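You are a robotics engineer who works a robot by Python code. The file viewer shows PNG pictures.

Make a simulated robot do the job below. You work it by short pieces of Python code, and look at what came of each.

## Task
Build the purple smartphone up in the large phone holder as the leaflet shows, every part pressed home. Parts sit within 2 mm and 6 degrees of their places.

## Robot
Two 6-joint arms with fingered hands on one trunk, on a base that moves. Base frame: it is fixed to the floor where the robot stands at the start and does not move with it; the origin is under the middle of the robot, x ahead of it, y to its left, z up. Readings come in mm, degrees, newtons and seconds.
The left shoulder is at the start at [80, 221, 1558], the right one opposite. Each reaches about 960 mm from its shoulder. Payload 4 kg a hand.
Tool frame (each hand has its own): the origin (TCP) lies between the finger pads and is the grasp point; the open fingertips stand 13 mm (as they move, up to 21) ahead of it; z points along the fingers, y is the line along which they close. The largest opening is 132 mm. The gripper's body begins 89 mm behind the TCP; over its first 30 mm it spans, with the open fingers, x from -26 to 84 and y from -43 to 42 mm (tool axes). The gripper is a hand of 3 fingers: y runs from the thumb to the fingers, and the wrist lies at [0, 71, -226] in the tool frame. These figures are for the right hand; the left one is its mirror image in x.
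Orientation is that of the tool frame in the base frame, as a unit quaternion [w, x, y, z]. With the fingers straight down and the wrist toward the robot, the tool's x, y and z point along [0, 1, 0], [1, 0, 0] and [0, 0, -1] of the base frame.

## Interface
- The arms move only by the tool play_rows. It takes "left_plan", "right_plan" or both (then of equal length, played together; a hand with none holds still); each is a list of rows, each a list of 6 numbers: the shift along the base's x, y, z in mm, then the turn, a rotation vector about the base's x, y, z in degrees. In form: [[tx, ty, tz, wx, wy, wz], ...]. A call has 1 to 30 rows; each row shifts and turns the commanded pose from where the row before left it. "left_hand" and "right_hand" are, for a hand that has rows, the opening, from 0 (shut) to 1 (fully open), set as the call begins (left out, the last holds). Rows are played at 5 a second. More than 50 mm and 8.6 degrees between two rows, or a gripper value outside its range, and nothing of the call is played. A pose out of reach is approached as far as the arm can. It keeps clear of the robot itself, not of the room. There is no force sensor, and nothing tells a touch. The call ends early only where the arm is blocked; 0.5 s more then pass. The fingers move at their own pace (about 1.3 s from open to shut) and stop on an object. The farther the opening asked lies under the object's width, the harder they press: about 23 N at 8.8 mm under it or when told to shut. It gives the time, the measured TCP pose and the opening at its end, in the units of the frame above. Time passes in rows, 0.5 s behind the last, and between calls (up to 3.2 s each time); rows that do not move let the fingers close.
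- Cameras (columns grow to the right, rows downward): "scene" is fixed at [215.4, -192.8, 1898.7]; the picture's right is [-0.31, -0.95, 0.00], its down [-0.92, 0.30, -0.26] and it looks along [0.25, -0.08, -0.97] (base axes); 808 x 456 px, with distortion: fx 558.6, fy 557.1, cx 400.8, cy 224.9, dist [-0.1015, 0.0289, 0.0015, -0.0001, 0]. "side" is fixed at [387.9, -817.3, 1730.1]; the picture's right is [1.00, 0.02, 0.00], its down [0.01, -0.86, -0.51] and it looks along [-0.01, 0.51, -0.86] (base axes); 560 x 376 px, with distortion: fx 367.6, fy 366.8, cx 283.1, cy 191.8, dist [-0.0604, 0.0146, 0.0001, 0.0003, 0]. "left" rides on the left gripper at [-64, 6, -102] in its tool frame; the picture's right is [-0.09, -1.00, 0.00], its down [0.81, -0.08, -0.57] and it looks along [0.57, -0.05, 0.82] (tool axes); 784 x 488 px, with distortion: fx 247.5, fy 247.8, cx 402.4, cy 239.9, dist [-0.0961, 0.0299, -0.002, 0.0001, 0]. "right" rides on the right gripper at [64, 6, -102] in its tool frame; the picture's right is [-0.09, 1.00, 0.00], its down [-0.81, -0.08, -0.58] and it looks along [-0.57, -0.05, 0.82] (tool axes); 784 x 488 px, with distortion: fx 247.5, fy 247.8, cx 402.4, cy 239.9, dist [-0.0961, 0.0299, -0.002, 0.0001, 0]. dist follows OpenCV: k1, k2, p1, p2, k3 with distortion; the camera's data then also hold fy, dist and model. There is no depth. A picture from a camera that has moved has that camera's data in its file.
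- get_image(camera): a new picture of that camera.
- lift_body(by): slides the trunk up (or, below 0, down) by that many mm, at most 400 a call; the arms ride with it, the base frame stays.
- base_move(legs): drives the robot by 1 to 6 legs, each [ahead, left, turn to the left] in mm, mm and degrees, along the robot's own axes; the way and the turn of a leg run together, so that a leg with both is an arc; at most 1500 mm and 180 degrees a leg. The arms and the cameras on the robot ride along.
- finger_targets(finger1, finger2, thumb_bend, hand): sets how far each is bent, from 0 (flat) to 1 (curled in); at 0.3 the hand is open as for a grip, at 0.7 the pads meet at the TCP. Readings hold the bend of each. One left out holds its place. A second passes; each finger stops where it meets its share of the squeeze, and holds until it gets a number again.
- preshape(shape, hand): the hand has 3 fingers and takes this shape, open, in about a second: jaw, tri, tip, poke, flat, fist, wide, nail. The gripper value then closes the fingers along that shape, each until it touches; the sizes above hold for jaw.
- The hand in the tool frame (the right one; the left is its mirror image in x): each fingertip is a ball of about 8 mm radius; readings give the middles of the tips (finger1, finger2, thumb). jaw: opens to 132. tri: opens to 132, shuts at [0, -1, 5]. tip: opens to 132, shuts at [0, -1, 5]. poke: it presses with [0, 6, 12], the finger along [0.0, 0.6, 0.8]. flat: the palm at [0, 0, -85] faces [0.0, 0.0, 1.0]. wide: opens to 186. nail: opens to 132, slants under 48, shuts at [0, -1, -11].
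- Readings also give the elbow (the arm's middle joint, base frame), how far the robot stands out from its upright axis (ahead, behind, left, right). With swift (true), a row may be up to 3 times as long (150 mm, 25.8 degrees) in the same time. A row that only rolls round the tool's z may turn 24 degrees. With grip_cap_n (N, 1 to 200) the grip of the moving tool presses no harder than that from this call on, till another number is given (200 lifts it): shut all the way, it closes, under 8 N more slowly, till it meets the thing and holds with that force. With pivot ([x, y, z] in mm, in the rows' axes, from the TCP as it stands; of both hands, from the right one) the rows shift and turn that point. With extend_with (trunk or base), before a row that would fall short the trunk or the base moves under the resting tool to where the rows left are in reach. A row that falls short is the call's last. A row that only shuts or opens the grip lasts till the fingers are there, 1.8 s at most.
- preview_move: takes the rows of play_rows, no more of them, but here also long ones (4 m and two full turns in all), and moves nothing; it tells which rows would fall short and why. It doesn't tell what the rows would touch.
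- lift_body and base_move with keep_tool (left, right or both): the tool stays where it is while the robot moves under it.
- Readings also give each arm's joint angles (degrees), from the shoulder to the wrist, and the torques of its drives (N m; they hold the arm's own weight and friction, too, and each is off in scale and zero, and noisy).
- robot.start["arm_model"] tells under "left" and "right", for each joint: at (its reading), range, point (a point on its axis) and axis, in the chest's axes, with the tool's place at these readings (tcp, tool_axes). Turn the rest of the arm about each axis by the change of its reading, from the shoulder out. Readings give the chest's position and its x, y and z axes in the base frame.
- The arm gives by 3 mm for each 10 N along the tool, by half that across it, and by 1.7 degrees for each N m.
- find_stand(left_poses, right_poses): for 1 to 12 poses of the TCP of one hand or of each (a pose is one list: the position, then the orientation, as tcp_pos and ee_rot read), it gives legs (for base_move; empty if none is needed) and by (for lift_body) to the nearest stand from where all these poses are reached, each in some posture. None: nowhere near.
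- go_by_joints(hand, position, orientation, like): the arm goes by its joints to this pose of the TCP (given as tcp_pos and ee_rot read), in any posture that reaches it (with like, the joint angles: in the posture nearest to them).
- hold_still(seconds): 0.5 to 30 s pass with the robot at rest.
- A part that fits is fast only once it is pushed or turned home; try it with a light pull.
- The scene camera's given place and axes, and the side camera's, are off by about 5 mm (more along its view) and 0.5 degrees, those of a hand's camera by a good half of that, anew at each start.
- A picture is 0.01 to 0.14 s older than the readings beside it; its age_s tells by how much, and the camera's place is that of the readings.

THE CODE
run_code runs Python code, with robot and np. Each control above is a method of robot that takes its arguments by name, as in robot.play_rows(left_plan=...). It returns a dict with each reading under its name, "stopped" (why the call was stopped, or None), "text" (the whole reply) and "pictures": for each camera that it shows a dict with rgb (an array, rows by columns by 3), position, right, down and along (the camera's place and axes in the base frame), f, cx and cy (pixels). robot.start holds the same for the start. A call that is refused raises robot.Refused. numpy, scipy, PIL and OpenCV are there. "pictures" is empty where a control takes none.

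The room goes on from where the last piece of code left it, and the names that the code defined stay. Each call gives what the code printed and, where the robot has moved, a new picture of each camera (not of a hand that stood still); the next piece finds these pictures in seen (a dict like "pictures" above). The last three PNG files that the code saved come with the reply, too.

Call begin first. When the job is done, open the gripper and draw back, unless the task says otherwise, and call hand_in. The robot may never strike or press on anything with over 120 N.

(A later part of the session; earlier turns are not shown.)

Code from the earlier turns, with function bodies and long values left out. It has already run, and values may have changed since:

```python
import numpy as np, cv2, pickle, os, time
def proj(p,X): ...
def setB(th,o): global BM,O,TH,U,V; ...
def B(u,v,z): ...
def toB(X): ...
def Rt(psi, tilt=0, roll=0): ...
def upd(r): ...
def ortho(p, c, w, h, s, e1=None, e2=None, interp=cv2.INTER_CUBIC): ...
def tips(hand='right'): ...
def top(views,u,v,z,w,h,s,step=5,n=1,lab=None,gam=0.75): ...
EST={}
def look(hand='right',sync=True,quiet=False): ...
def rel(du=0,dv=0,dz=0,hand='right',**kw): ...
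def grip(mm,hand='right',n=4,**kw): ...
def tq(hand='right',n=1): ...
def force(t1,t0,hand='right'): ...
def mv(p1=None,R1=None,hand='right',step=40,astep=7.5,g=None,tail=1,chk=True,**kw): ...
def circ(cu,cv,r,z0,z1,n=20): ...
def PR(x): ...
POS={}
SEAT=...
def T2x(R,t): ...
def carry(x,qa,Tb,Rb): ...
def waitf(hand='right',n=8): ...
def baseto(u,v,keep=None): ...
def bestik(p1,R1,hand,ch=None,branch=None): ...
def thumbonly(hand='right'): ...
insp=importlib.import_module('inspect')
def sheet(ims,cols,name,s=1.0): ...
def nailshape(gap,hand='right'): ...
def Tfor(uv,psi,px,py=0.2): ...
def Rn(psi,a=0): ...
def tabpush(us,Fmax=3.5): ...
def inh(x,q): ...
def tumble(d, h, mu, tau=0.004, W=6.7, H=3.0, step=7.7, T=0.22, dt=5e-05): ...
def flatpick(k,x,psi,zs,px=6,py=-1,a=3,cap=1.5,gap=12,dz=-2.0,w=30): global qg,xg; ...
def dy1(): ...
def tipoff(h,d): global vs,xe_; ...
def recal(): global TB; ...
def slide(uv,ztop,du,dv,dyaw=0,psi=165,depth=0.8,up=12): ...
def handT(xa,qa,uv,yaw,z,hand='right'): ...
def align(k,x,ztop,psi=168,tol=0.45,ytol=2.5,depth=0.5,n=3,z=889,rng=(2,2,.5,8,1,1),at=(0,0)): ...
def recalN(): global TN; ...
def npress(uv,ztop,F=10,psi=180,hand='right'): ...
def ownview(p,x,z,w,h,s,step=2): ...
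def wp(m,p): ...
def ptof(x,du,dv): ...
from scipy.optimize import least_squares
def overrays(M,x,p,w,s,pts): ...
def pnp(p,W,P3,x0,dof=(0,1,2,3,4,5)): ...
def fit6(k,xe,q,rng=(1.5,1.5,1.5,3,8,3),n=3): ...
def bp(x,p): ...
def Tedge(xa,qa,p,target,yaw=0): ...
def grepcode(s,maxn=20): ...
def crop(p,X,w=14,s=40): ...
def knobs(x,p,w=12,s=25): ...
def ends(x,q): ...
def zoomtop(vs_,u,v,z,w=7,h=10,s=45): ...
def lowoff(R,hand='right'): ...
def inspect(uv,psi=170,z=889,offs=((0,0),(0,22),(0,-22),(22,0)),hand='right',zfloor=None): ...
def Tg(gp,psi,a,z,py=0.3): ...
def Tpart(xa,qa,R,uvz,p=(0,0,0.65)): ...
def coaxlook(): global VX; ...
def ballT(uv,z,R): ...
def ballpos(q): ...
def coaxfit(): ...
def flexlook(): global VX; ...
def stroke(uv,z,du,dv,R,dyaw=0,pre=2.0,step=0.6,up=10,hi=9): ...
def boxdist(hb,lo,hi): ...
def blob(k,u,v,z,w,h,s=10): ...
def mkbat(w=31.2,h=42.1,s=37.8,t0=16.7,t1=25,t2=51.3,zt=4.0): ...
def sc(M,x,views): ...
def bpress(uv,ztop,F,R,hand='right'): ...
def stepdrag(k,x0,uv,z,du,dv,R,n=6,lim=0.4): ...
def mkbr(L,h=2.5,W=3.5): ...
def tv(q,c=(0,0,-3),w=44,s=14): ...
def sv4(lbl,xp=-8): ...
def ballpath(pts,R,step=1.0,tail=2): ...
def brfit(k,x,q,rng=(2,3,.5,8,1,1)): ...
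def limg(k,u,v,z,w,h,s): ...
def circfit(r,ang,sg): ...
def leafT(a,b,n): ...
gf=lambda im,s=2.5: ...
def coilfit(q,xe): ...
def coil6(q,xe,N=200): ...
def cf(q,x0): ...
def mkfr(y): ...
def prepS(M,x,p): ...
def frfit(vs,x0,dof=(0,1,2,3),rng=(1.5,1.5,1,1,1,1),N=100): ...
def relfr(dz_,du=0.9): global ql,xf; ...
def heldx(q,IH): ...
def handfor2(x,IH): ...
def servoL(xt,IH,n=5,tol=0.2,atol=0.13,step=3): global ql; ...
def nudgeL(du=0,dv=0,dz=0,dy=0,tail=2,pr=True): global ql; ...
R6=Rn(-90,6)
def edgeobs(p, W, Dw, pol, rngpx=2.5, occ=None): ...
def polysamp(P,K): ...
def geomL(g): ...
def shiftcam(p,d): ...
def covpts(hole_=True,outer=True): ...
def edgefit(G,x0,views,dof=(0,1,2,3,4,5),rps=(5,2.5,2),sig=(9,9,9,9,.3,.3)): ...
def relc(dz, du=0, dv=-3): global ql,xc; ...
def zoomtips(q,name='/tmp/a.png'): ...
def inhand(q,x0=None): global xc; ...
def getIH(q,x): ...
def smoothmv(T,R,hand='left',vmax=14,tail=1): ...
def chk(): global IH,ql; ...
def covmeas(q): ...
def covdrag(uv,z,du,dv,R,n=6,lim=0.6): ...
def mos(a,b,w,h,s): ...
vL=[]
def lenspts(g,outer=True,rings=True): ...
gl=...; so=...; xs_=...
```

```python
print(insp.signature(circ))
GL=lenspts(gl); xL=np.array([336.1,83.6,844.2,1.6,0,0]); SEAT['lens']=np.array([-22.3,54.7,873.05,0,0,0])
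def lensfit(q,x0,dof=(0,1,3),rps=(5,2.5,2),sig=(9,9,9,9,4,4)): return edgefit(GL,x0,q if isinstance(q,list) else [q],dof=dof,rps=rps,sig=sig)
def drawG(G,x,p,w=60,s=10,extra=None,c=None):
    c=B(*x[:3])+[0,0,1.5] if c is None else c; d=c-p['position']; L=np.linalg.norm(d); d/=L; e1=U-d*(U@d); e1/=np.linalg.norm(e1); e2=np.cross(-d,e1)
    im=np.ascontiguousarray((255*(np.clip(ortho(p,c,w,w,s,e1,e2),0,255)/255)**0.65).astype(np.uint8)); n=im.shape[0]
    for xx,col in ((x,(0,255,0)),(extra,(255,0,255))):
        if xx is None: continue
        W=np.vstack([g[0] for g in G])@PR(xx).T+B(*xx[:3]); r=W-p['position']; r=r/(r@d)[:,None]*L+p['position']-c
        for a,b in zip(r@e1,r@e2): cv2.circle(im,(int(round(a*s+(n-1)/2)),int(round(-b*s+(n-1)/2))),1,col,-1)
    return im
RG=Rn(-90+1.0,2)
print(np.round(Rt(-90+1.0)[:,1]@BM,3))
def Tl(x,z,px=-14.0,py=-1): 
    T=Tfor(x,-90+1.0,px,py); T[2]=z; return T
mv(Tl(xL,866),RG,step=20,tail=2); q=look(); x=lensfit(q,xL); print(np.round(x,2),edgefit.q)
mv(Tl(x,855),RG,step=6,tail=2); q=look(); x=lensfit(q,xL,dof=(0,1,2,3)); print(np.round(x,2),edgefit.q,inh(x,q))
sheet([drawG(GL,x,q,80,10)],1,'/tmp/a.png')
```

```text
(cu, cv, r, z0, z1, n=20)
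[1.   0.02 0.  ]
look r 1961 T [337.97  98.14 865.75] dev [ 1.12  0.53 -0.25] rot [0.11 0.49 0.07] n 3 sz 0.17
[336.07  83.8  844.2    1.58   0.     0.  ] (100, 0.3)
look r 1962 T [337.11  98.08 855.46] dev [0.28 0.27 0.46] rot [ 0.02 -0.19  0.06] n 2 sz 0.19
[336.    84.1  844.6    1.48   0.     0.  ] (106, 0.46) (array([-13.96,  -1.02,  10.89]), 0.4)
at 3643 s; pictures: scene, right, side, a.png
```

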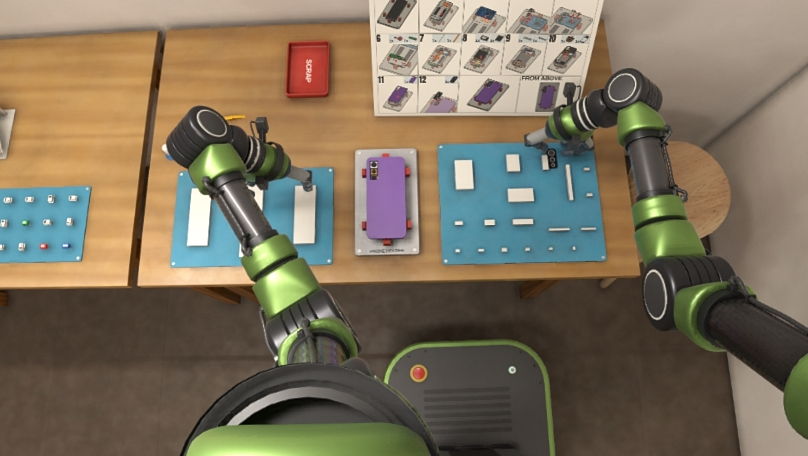

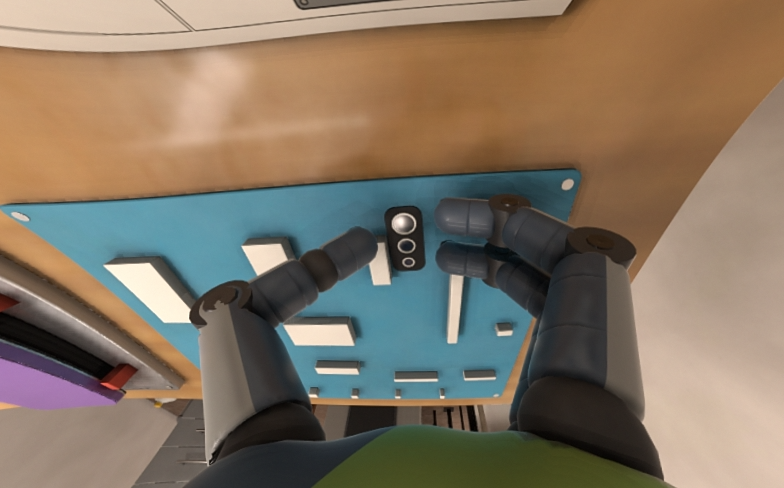

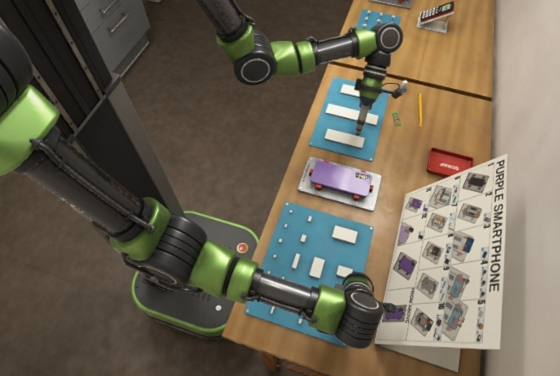

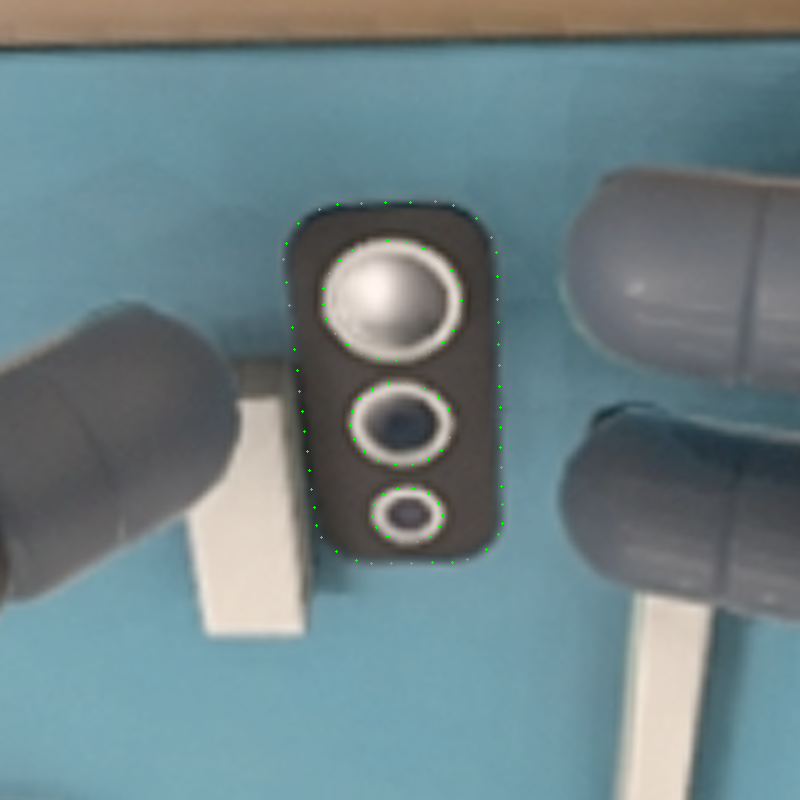

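```python
t0=tq()
for zz in (5.5,2.0,0.0,-1.2,-2.0):
    mv(Tl(x,x[2]+zz),RG,step=2,tail=2,chk=False); q=look(quiet=True); x=lensfit(q,x,dof=(0,1,2,3)); F=force(tq(),t0)
    print(zz,np.round(toB(q['T']),2),np.round(x[:4],2),edgefit.q,inh(x,q),np.round(F,1),q['tips'])
    if F[2]>3: break
sheet([drawG(GL,x,q,80,10)],1,'/tmp/a.png')
```

```text
5.5 [337.13  97.76 850.  ] [336.07  83.88 844.12   1.63] (109, 0.54) (array([-13.88,  -1.14,   5.87]), 0.5) [-0.1 -0.1 -0.1] [[ 11.7  21.2 -10.8]
 [-12.   20.9 -10.8]
 [ -0.1 -22.3 -11.2]]
2.0 [336.75  97.97 846.1 ] [335.89  84.28 844.55   1.48] (106, 0.56) (array([-13.66,  -1.03,   1.72]), 0.5) [ 0.1  0.  -0.2] [[ 11.7  21.2 -10.8]
 [-12.   20.9 -10.8]
 [ -0.1 -22.3 -11.2]]
0.0 [336.34  98.06 844.17] [336.07  84.11 844.44   1.49] (106, 0.56) (array([-13.94,  -0.52,  -0.27]), 0.5) [-0.1  0.1 -0.3] [[ 11.7  21.2 -10.8]
 [-12.   20.9 -10.8]
 [ -0.1 -22.3 -11.2]]
-1.2 [336.51  98.23 843.61] [335.78  84.24 844.64   1.55] (107, 0.57) (array([-13.97,  -1.02,  -1.02]), 0.5) [-0.2  0.2 -0.7] [[ 11.7  21.2 -10.8]
 [-12.   20.9 -10.8]
 [ -0.1 -22.3 -11.2]]
-2.0 [337.16  98.32 842.67] [335.94  84.17 844.33   1.55] (104, 0.54) (array([-14.13,  -1.53,  -1.62]), 0.5) [-0.1  0.3 -0.7] [[ 11.7  21.2 -10.8]
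 [-12.   20.9 -10.8]
 [ -0.1 -22.3 -11.2]]
at 3648 s; pictures: scene, right, side, a.png
```

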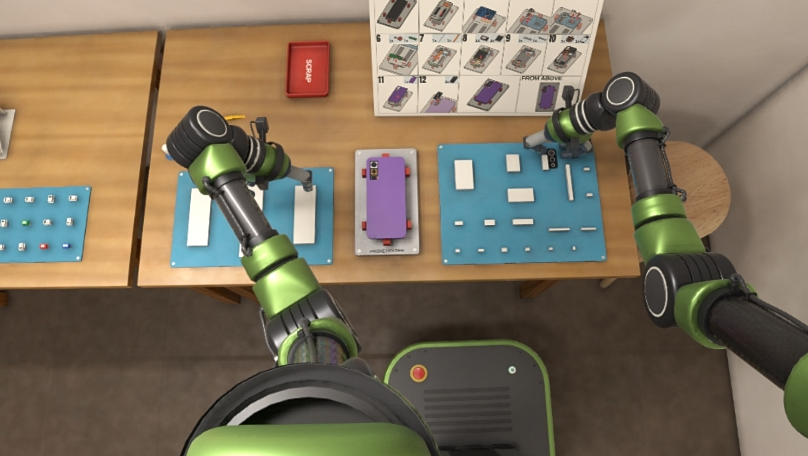

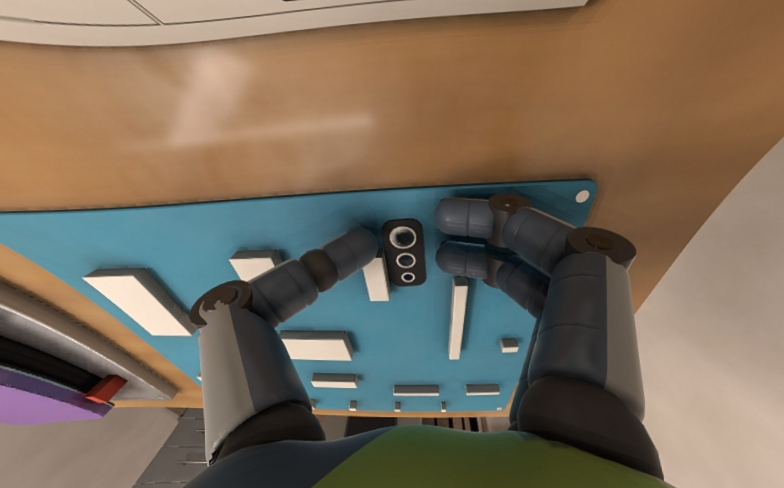

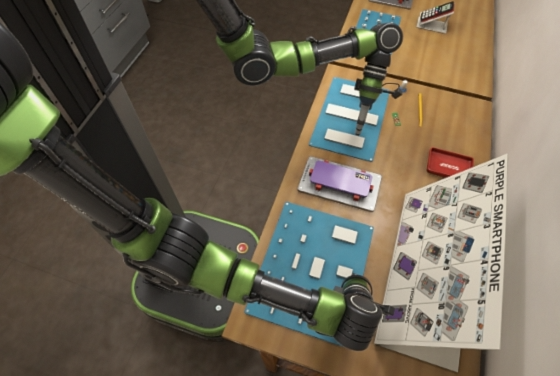

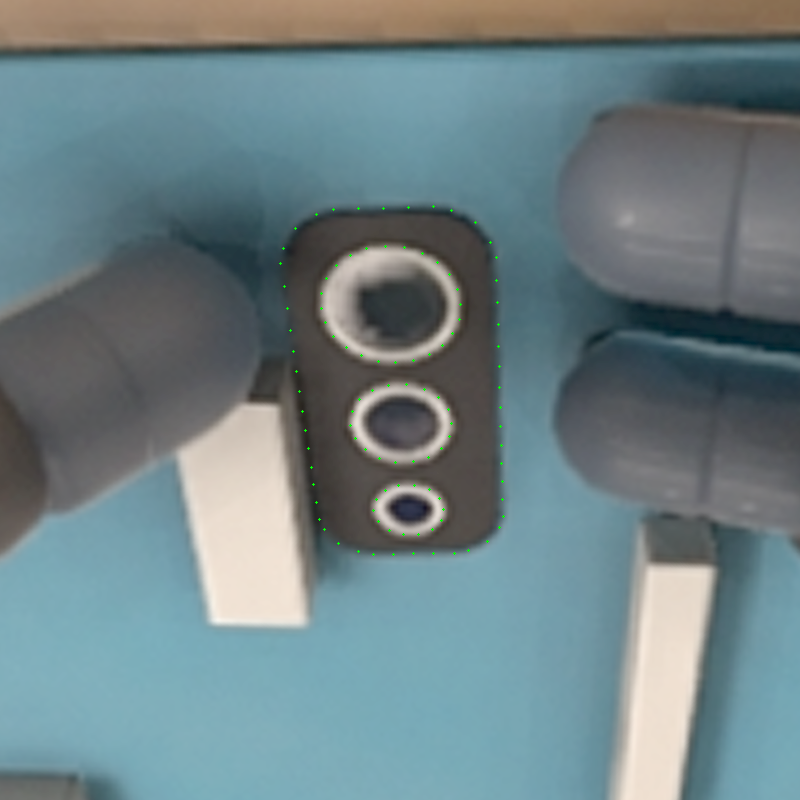

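```python
for i in range(3):
    rel(0,0,-0.6,step=1,tail=2,chk=False); q=look(quiet=True,sync=False); x=lensfit(q,x,dof=(0,1,2,3)); F=force(tq(),t0)
    print(np.round(toB(q['T']),2),np.round(x[:4],2),edgefit.q,inh(x,q),np.round(F,1),q['tips'].tolist())
    if F[2]>1.2: break
```

```text
[336.58  98.35 842.29] [335.95  84.35 844.73   1.52] (105, 0.56) (array([-13.99,  -0.97,  -2.4 ]), 0.5) [ 0.1  0.1 -0.2] [[11.7, 21.2, -10.8], [-12.0, 20.9, -10.8], [-0.1, -22.3, -11.2]]
[336.81  98.33 842.07] [335.95  84.24 844.66   1.49] (106, 0.58) (array([-14.07,  -1.21,  -2.54]), 0.5) [-0.7  0.1  0.7] [[11.7, 21.2, -10.8], [-12.0, 20.9, -10.8], [-0.1, -22.3, -11.2]]
[336.9   98.33 842.01] [335.97  84.19 844.57   1.49] (105, 0.55) (array([-14.12,  -1.27,  -2.52]), 0.5) [-0.5  0.3  0.7] [[11.7, 21.2, -10.8], [-12.0, 20.9, -10.8], [-0.1, -22.3, -11.2]]
at 3650 s; pictures: scene, side
```

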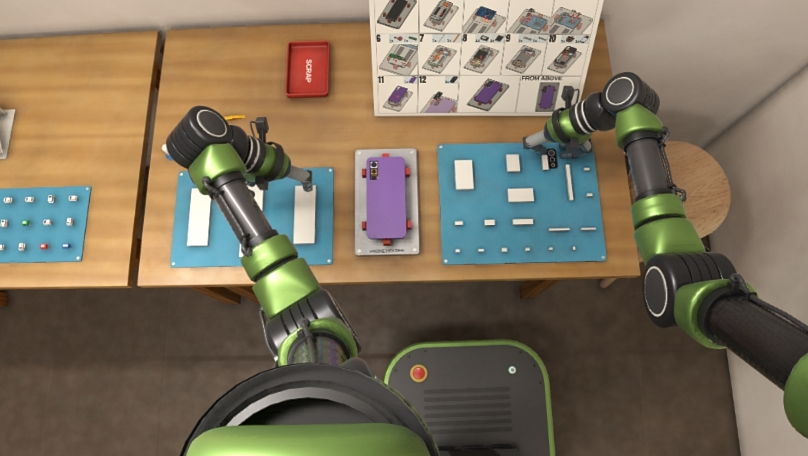

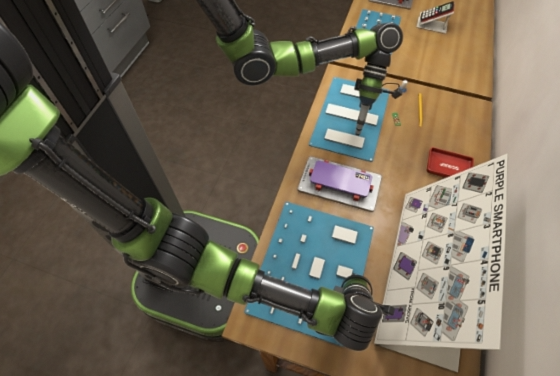

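```python
rel(0,0,0.3,step=1,tail=1,chk=False)
grip(0,n=8,grip_cap_n=1.5); waitf()
q=look(sync=False,quiet=True); x=lensfit(q,x,dof=(0,1,3)); print(np.round(x,2),edgefit.q,inh(x,q)); x6=lensfit(q,x,dof=(0,1,2,3,4,5)); print(np.round(x6,2),edgefit.q,inh(x6,q))
sheet([drawG(GL,x6,q,80,10)],1,'/tmp/a.png')
```

```text
nail 7.5 [[12.5, 8.0, -11.4], [-11.4, 13.4, -10.2], [-0.3, -13.9, -12.0]] [0.74, 0.72, 0.54]
[335.3   84.24 844.57   0.05   0.     0.  ] (50, 0.34) (array([-14.03,  -1.92,  -2.35]), 89.0)
[335.26  83.69 843.88  -0.06  -0.68   0.99] (52, 0.27) (array([-14.59,  -1.95,  -1.65]), 88.9)
at 3653 s; pictures: scene, right, side, a.png
```

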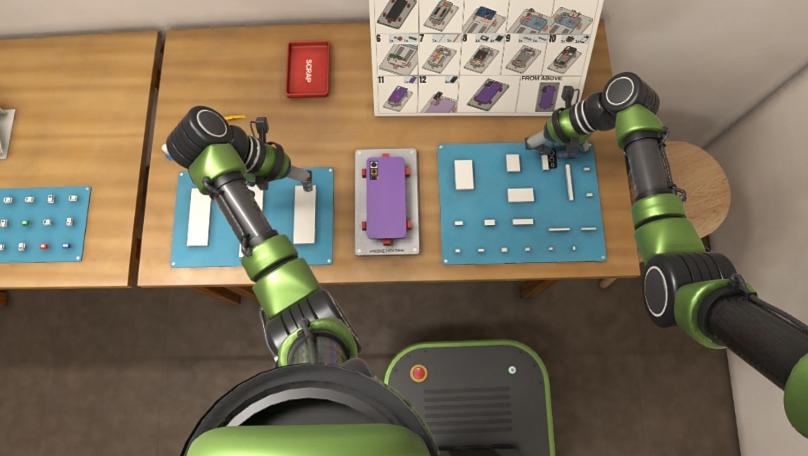

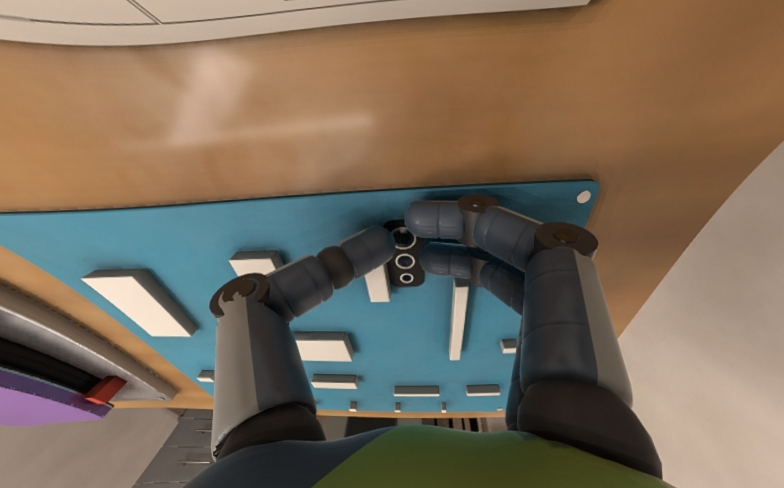

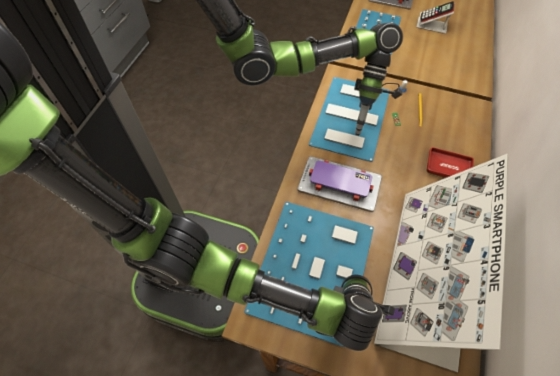

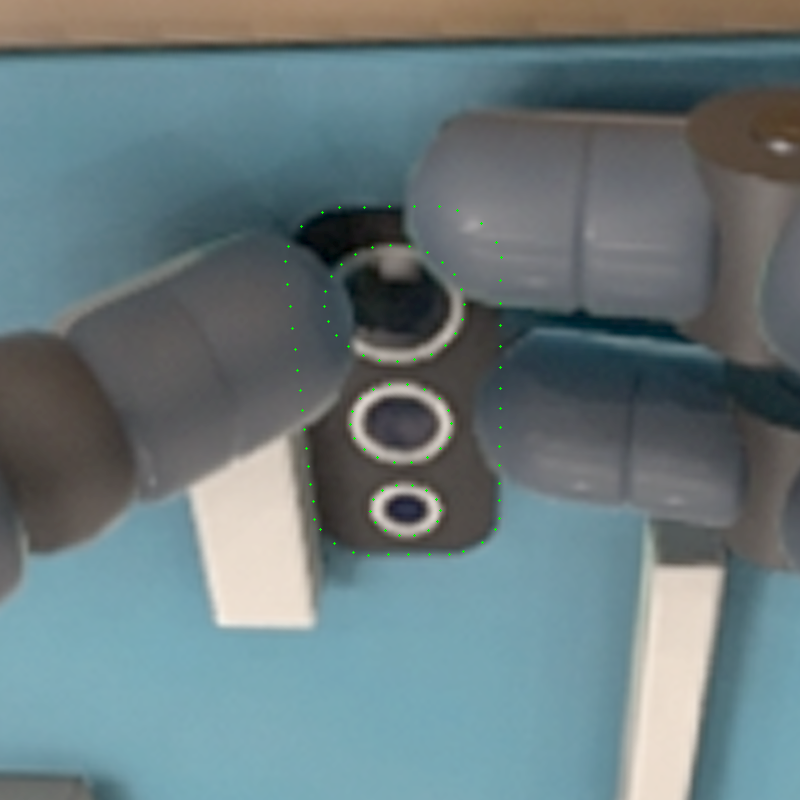

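```python
qg=q; xg=x.copy()
rel(0.8,0,3,step=1.2,tail=0,chk=False); rel(1.5,0,3,step=2,tail=2,chk=False)
q=look(quiet=True); tips(); xe=carry(xg,qg,q['T'],q['R']); xh=lensfit(q,xe,dof=(0,1,2,3,4,5)); print(np.round(xe,2),np.round(xh,2),edgefit.q,inh(xh,q))
sheet([drawG(GL,xh,q,80,10,extra=xe)],1,'/tmp/a.png')
```

```text
nail 7.6 [[12.5, 8.0, -11.4], [-11.4, 13.4, -10.2], [-0.3, -13.9, -12.0]] [0.74, 0.72, 0.54]
[338.08  83.61 849.1   -0.05   0.    -0.06] [338.15  82.95 848.07  -0.27  -0.63   0.85] (52, 0.24) (array([-14.68,  -1.81,  -1.33]), 88.8)
at 3654 s; pictures: scene, right, side, a.png
```

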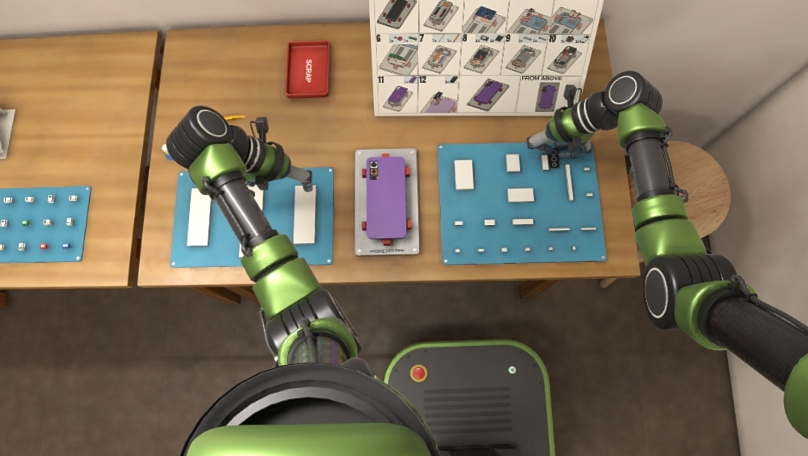

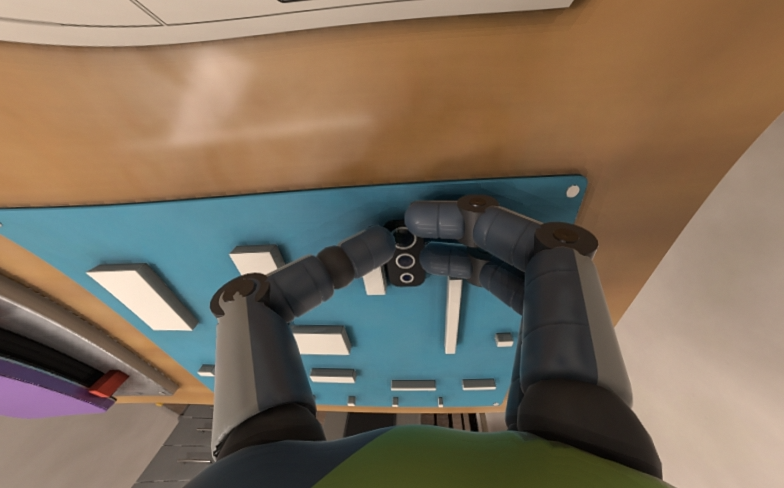

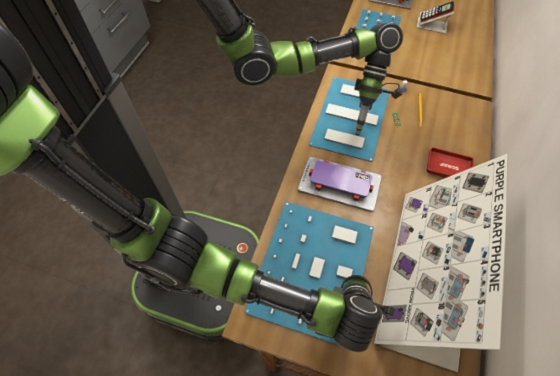

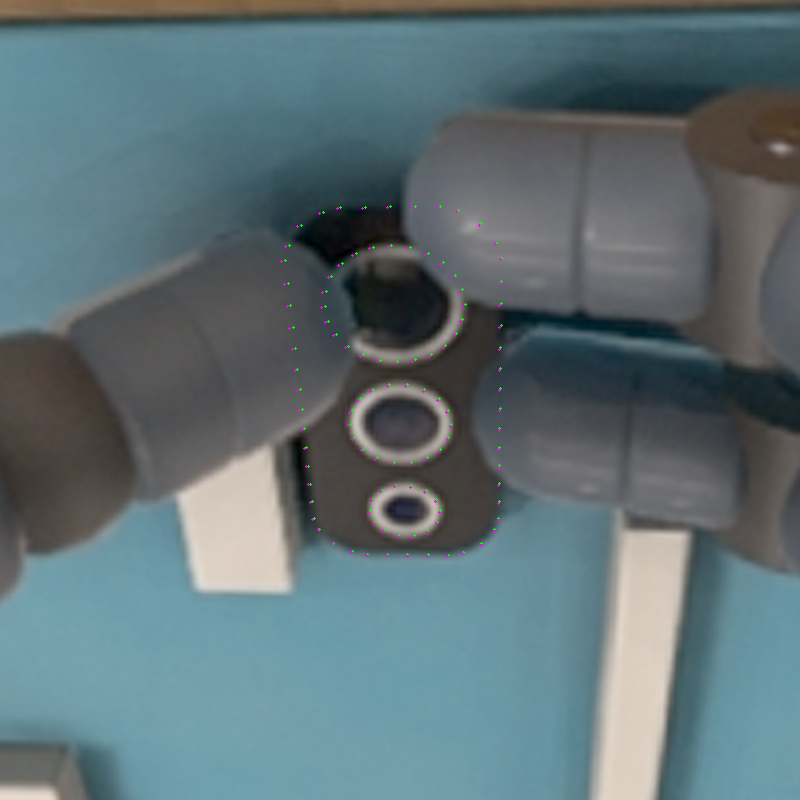

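```python
IHl=getIH(q,carry(xg,qg,q['T'],q['R']))
def lchk(pr=True):
    global q,xh
    q=look(quiet=True); xe=heldx(q,IHl); xh=lensfit(q,xe,dof=(0,1,3)); 
    if pr: print(q['id'],'T',np.round(toB(q['T']),2),'n',q['n'],'exp',np.round(xe,2),'fit',np.round(xh[:4],2),edgefit.q)
    if np.abs(xh[:2]-xe[:2]).max()>1.5 or edgefit.q[0]<25: raise Exception('lens cover moved in the grip')
smoothmv(*handfor2([338,83,860,0,0,0],IHl),hand='right',vmax=4,tail=3); lchk()
smoothmv(*handfor2([150,56,861,0,0,0],IHl),hand='right',vmax=14,tail=1); lchk()
smoothmv(*handfor2([125,55,882,0,0,0],IHl),hand='right',vmax=7,tail=1); lchk()
smoothmv(*handfor2([-22.3,54.7,882,0,0,0],IHl),hand='right',vmax=14,tail=2); lchk()
sheet([drawG(GL,xh,q,80,10,extra=SEAT['lens'])],1,'/tmp/a.png')
```

```text
1973 T [338.9   97.69 857.91] n 2 exp [337.33  83.63 860.35   0.07  -0.02  -0.04] fit [337.49  83.81 860.35  -0.28] (54, 0.54)
1974 T [152.69  69.6  857.52] n 4 exp [151.15  55.54 859.95   0.13   0.08   0.42] fit [151.36  55.78 859.95   0.03] (54, 0.5)
1975 T [126.87  69.56 880.17] n 6 exp [125.27  55.51 882.61  -0.01  -0.05  -0.24] fit [125.48  55.78 882.61  -0.19] (54, 0.52)
1976 T [-21.01  69.01 878.76] n 6 exp [-22.6   54.95 881.2    0.01  -0.06  -0.24] fit [-22.4   55.37 881.2   -0.27] (53, 0.57)
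at 3667 s; pictures: scene, right, side, a.png
```

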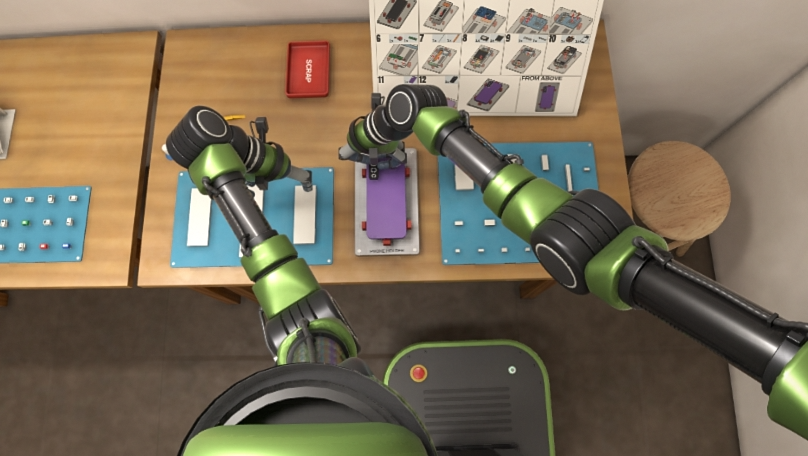

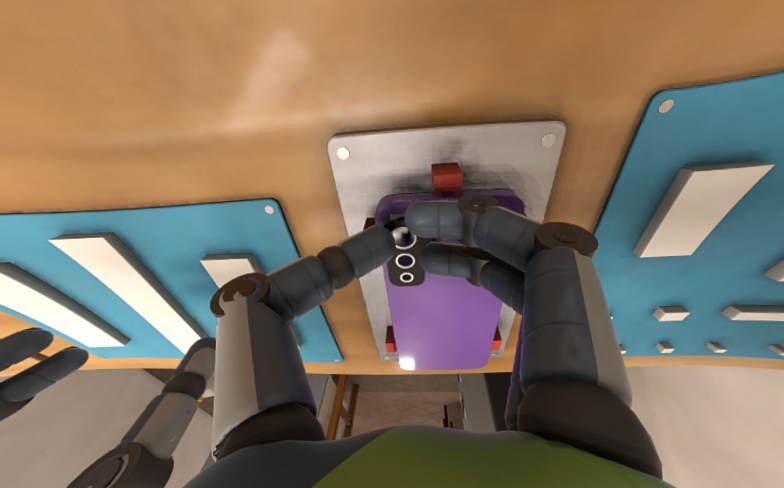

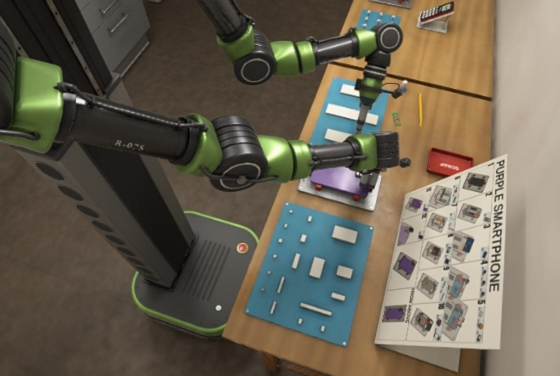

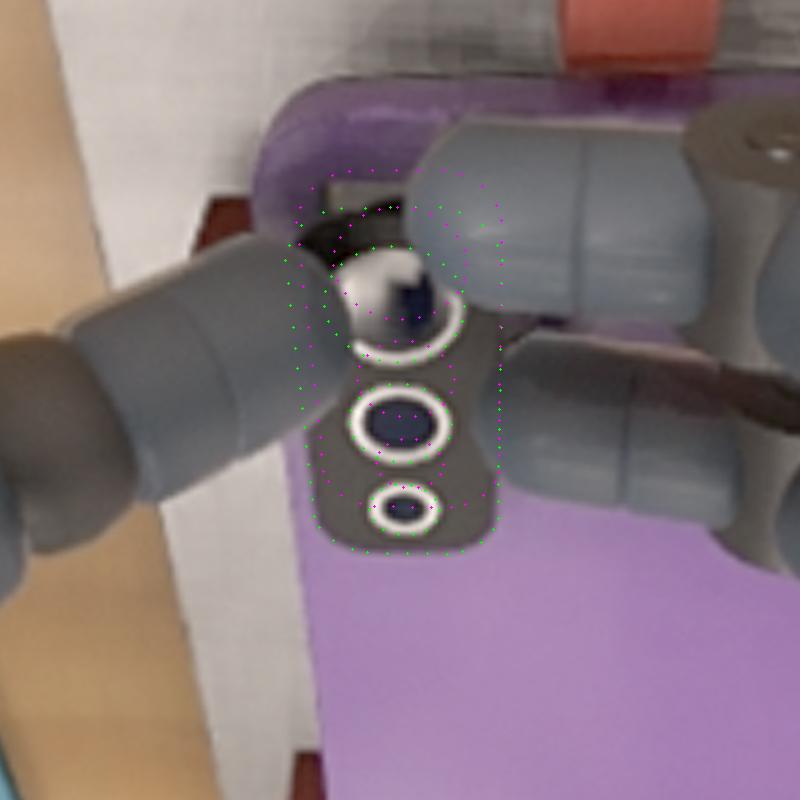

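```python
x6=lensfit(q,xh,dof=(0,1,2,3,4,5)); print(np.round(x6,2),inh(x6,q))
def nudgeR(du=0,dv=0,dz=0,dy=0):
    T,R=EST['right']; x=np.array(T2x(R@IHl[0],T+R@IHl[1])); x[:3]+=[du,dv,dz]; x[3]+=dy
    T,R=handfor2(x,IHl); mv(T,R,step=2,tail=2,chk=False); lchk(); x6=lensfit(q,xh,dof=(0,1,2,3,4,5)); print('     x6',np.round(x6,2),'F',np.round(force(tq(),t0),1))
t0=tq()
nudgeR(0.1,-0.3,-5.5,0.2)
nudgeR(0.6*(-22.3-xh[0]),0.6*(54.95-xh[1]),-1.2,0)
sheet([drawG(GL,xh,q,80,10,extra=SEAT['lens'])],1,'/tmp/a.png')
```

```text
[-22.61  53.62 879.23  -0.31  -0.42   0.68] (array([-15.35,  -1.89,  -0.38]), 88.7)
1977 T [-21.42  68.46 873.76] n 6 exp [-23.01  54.4  876.19   0.06  -0.    -0.28] fit [-22.8   54.81 876.19  -0.23] (54, 0.63)
     x6 [-23.01  53.34 874.52  -0.16  -0.09   0.44] F [-0.6  0.1 -0.1]
1978 T [-20.77  68.99 872.35] n 5 exp [-22.37  54.93 874.79   0.01  -0.06  -0.22] fit [-22.16  55.34 874.79  -0.31] (54, 0.6)
     x6 [-22.33  54.14 873.42  -0.29  -0.06   0.32] F [-0.8  0.2 -0.4]
at 3670 s; pictures: scene, right, side, a.png
```

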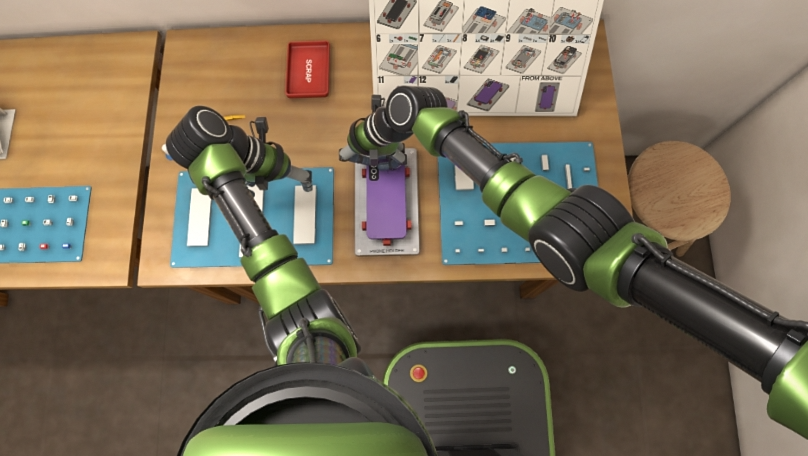

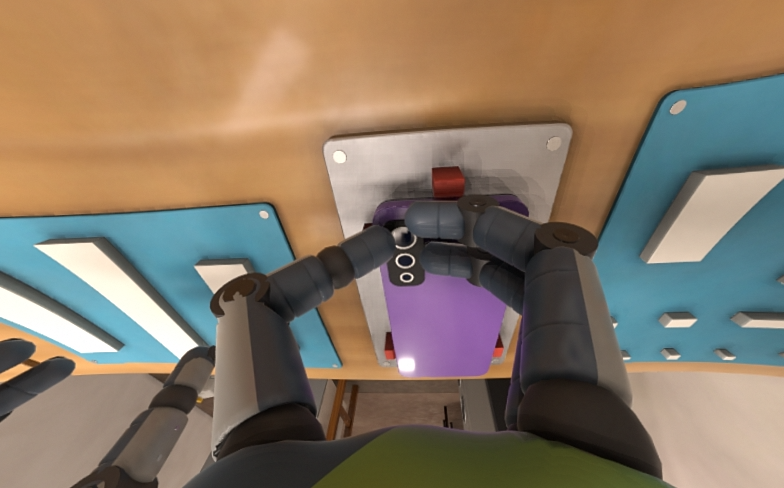

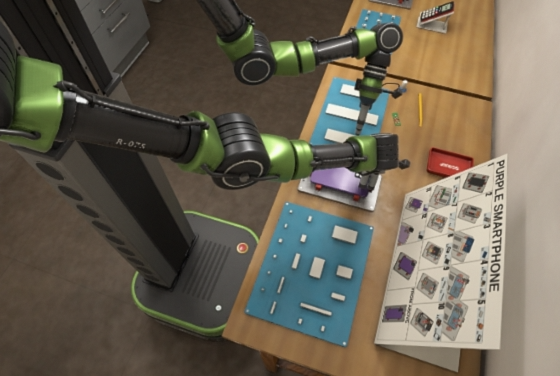

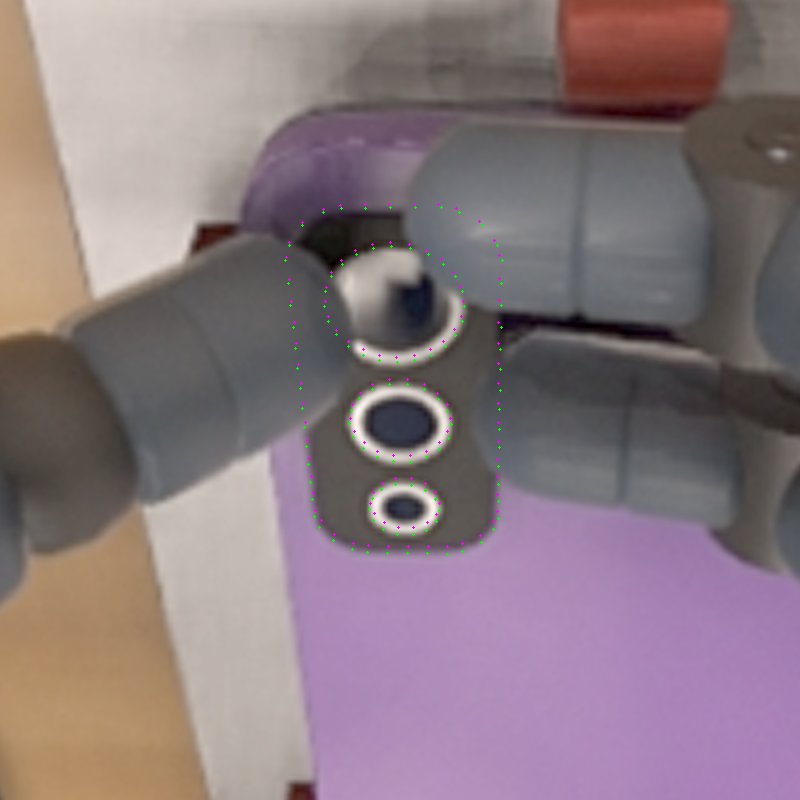

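```python
for i in range(3):
    rel(0,0.15 if i==0 else 0,-0.9,step=1,tail=2,chk=False); q=look(quiet=True,sync=False); F=force(tq(),t0)
    xs_=lensfit(q,SEAT['lens'],dof=(0,1,3)); print(np.round(toB(q['T']),2),q['n'],'at seat z',np.round(xs_[:4],2),edgefit.q,'x6',np.round(lensfit(q,xs_,dof=(0,1,2,3,4,5)),2),np.round(F,1))
    if F[2]>0.8: break
sheet([drawG(GL,xs_,q,80,10,extra=SEAT['lens'])],1,'/tmp/a.png')
```

```text
[-21.15  68.42 871.74] 5 at seat z [-22.68  53.76 873.05  -0.27] (54, 0.3) x6 [-22.71  53.56 872.8   -0.28  -0.13   0.41] [-0.6  0.1 -0.4]
[-20.86  68.11 871.18] 6 at seat z [-22.41  53.72 873.05  -0.24] (54, 0.37) x6 [-22.43  53.24 872.43  -0.39  -0.75   0.01] [-0.4  0.   1.6]
at 3671 s; pictures: scene, side, a.png
```

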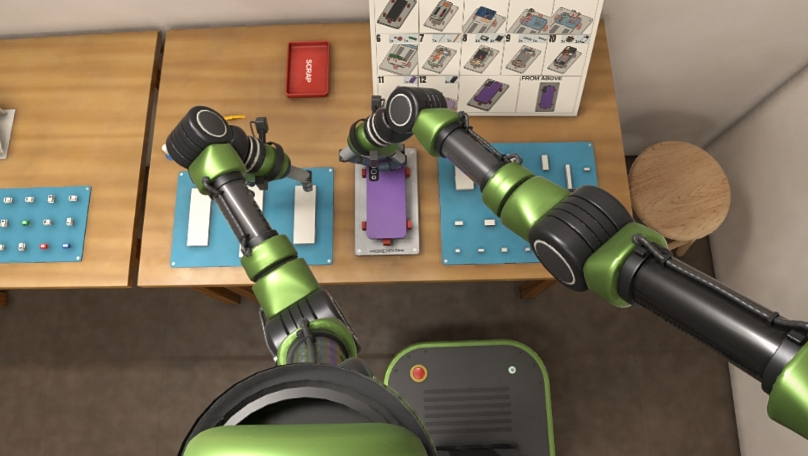

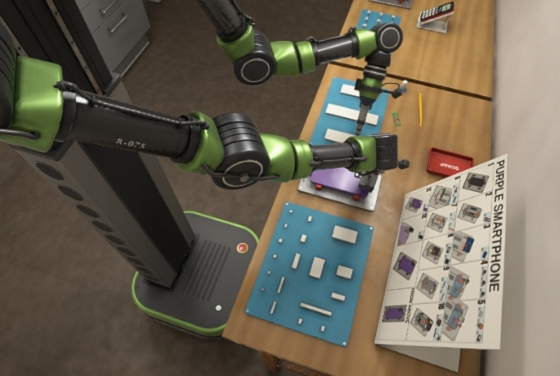

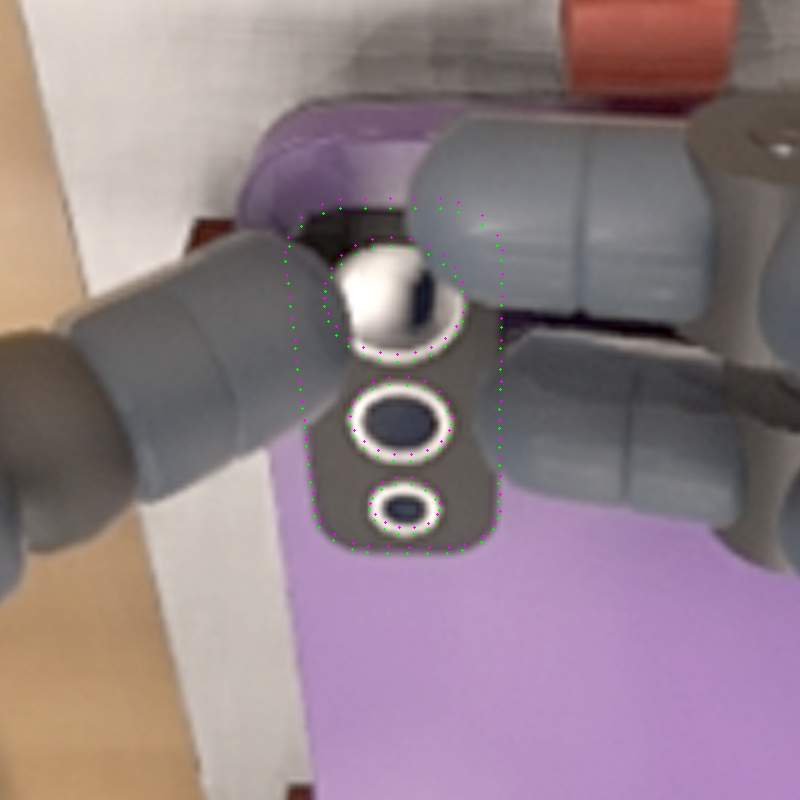

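```python
def st():
    global q,xs_
    q=look(quiet=True,sync=False); F=force(tq(),t0); xs_=lensfit(q,SEAT['lens'],dof=(0,1,3)); print(np.round(toB(q['T']),2),q['n'],'at seat z',np.round(xs_[:4],2),edgefit.q,np.round(F,1)); return F
rel(0,0,1.6,step=1,tail=1,chk=False); st()
rel(0,0.7,0,step=1,tail=2,chk=False); st()
rel(0,0,-1.2,step=0.6,tail=2,chk=False); st()
```

```text
[-20.26  68.33 872.35] 5 at seat z [-21.9   53.09 873.05  -0.2 ] (54, 0.38) [0.1 0.1 0.1]
[-20.06  68.74 872.74] 5 at seat z [-21.77  53.15 873.05  -0.04] (54, 0.47) [-1.1  0.3 -0.8]
[-20.48  68.91 871.48] 6 at seat z [-22.04  54.34 873.05  -0.24] (54, 0.37) [-0.8 -0.2  0.1]
at 3674 s; pictures: scene, side
```

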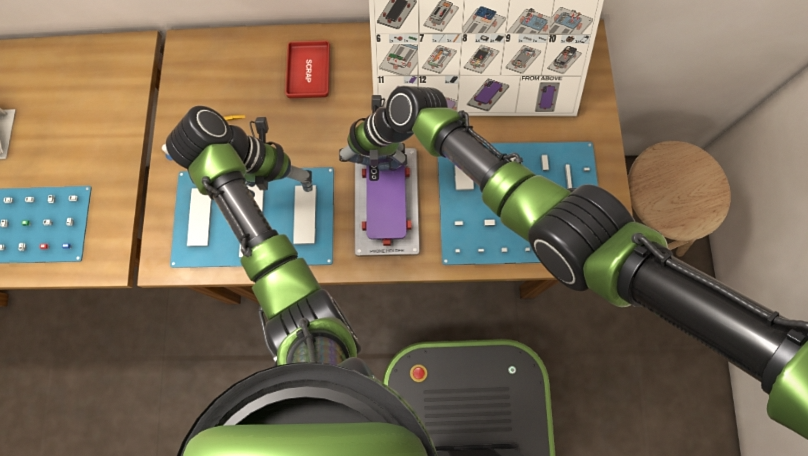

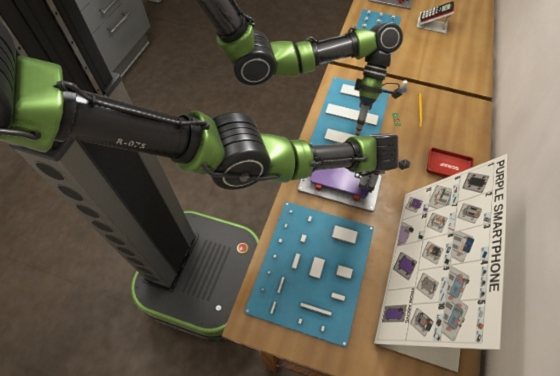

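```python
rel(-0.15,0.25,0,step=1,tail=2,chk=False); st()
if np.abs(xs_[:2]-SEAT['lens'][:2]).max()<0.8:
    grip(22,n=6); tips(); st()
    rel(dz=3,step=1.2,tail=0,chk=False); rel(dz=9,step=3,tail=2,chk=False); q=look()
    xs_=lensfit(q,SEAT['lens'],dof=(0,1,3)); print(np.round(xs_,2),edgefit.q,np.round(lensfit(q,xs_,dof=(0,1,2,3,4,5)),2))
sheet([drawG(GL,xs_,q,80,10,extra=SEAT['lens'])],1,'/tmp/a.png')
```

```text
[-20.31  69.18 871.5 ] 6 at seat z [-21.87  54.58 873.05  -0.26] (54, 0.39) [-1.1  0.1 -0.5]
nail 22.1 [[12.0, 18.9, -11.0], [-11.4, 18.7, -9.8], [-0.3, -20.5, -12.5]] [0.69, 0.69, 0.48]
[-20.25  69.17 871.27] 6 at seat z [-22.02  54.74 873.05  -0.16] (103, 0.34) [-0.8  0.2 -0.4]
look r 1986 T [-20.7   69.02 883.52] dev [ 0.22 -1.07  0.57] rot [-0.   -0.04  0.03] n 7 sz 0.11
[-22.02  54.71 873.05  -0.16   0.     0.  ] (108, 0.3) [-22.03  54.53 872.81  -0.12  -0.6   -0.19]
at 3679 s; pictures: scene, right, side, a.png
```

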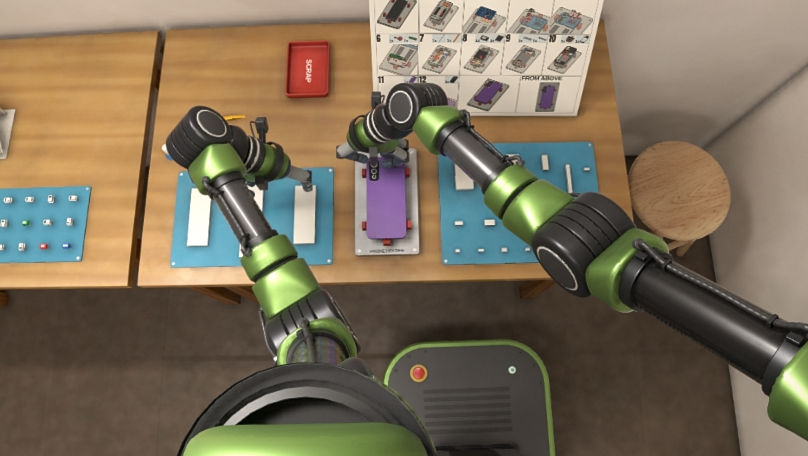

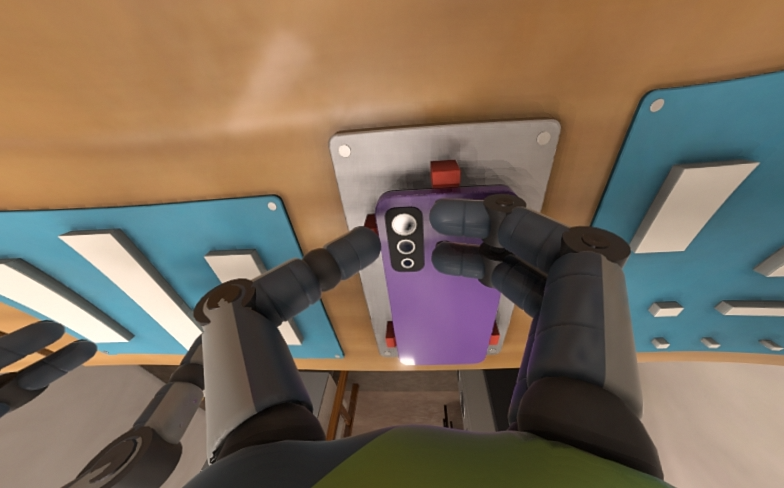

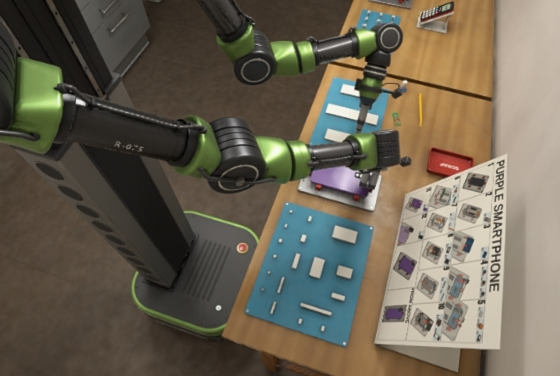

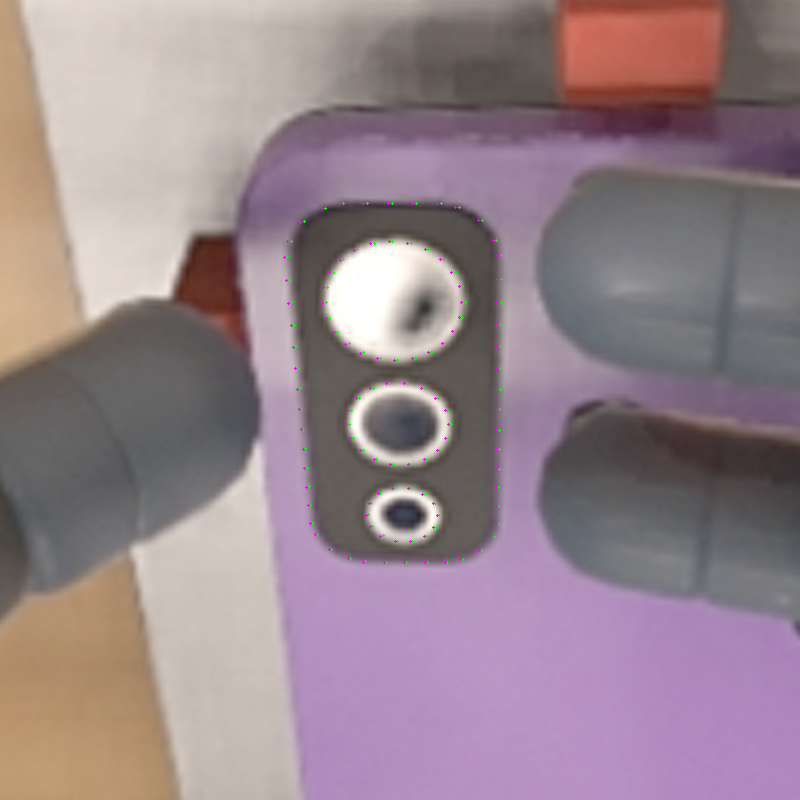

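```python
POS['lens']=xs_.copy()
mv(B(30,56,908),Rt(-90),step=15,tail=1)
upd(robot.preshape(shape='jaw',hand='right')); thumbonly(); _=recal()
q=bpress((-23.2,54.3),875.3,12,R6)
mv(B(5,58,900),Rt(-90),step=12,tail=2); q=look(); xs_=lensfit(q,POS['lens']); print(np.round(xs_,2),edgefit.q)
sheet([drawG(GL,xs_,q,80,10,extra=SEAT['lens'])],1,'/tmp/a.png')
```

```text
fingers 145.1 [[11.1, 103.8, -13.5], [-11.9, 102.5, -13.1], [0.2, -55.2, 4.6]] [0.01, 0.0, 0.42]
TB [  0.   -55.47   4.03] [  0.  -55.6   4.1] [  0.2 -55.2   4.6]
push cmd/true/F(tip): 881.8/881.5/0.2N(-22.9,54.0,883.0) 880.3/880.5/1.1N(-23.2,52.8,882.7) 878.8/880.3/3.5N(-23.5,53.2,882.1) 877.3/879.7/5.2N(-23.6,53.4,881.6) 875.8/879.1/6.1N(-23.7,53.5,881.3) 874.3/877.6/6.7N(-23.7,53.3,882.3) 872.8/878.1/10.5N(-23.8,54.4,882.6) 871.3/877.8/12.4N(-23.5,54.4,882.3)
look r 1999 T [  4.76  57.75 899.  ] dev [-0.24 -0.25 -1.  ] rot [ 0.06  0.07 -0.36] n 8 sz 0.11
[-21.76  54.98 873.05  -0.54   0.     0.  ] (109, 0.29)
at 3698 s; pictures: scene, right, side, a.png
```

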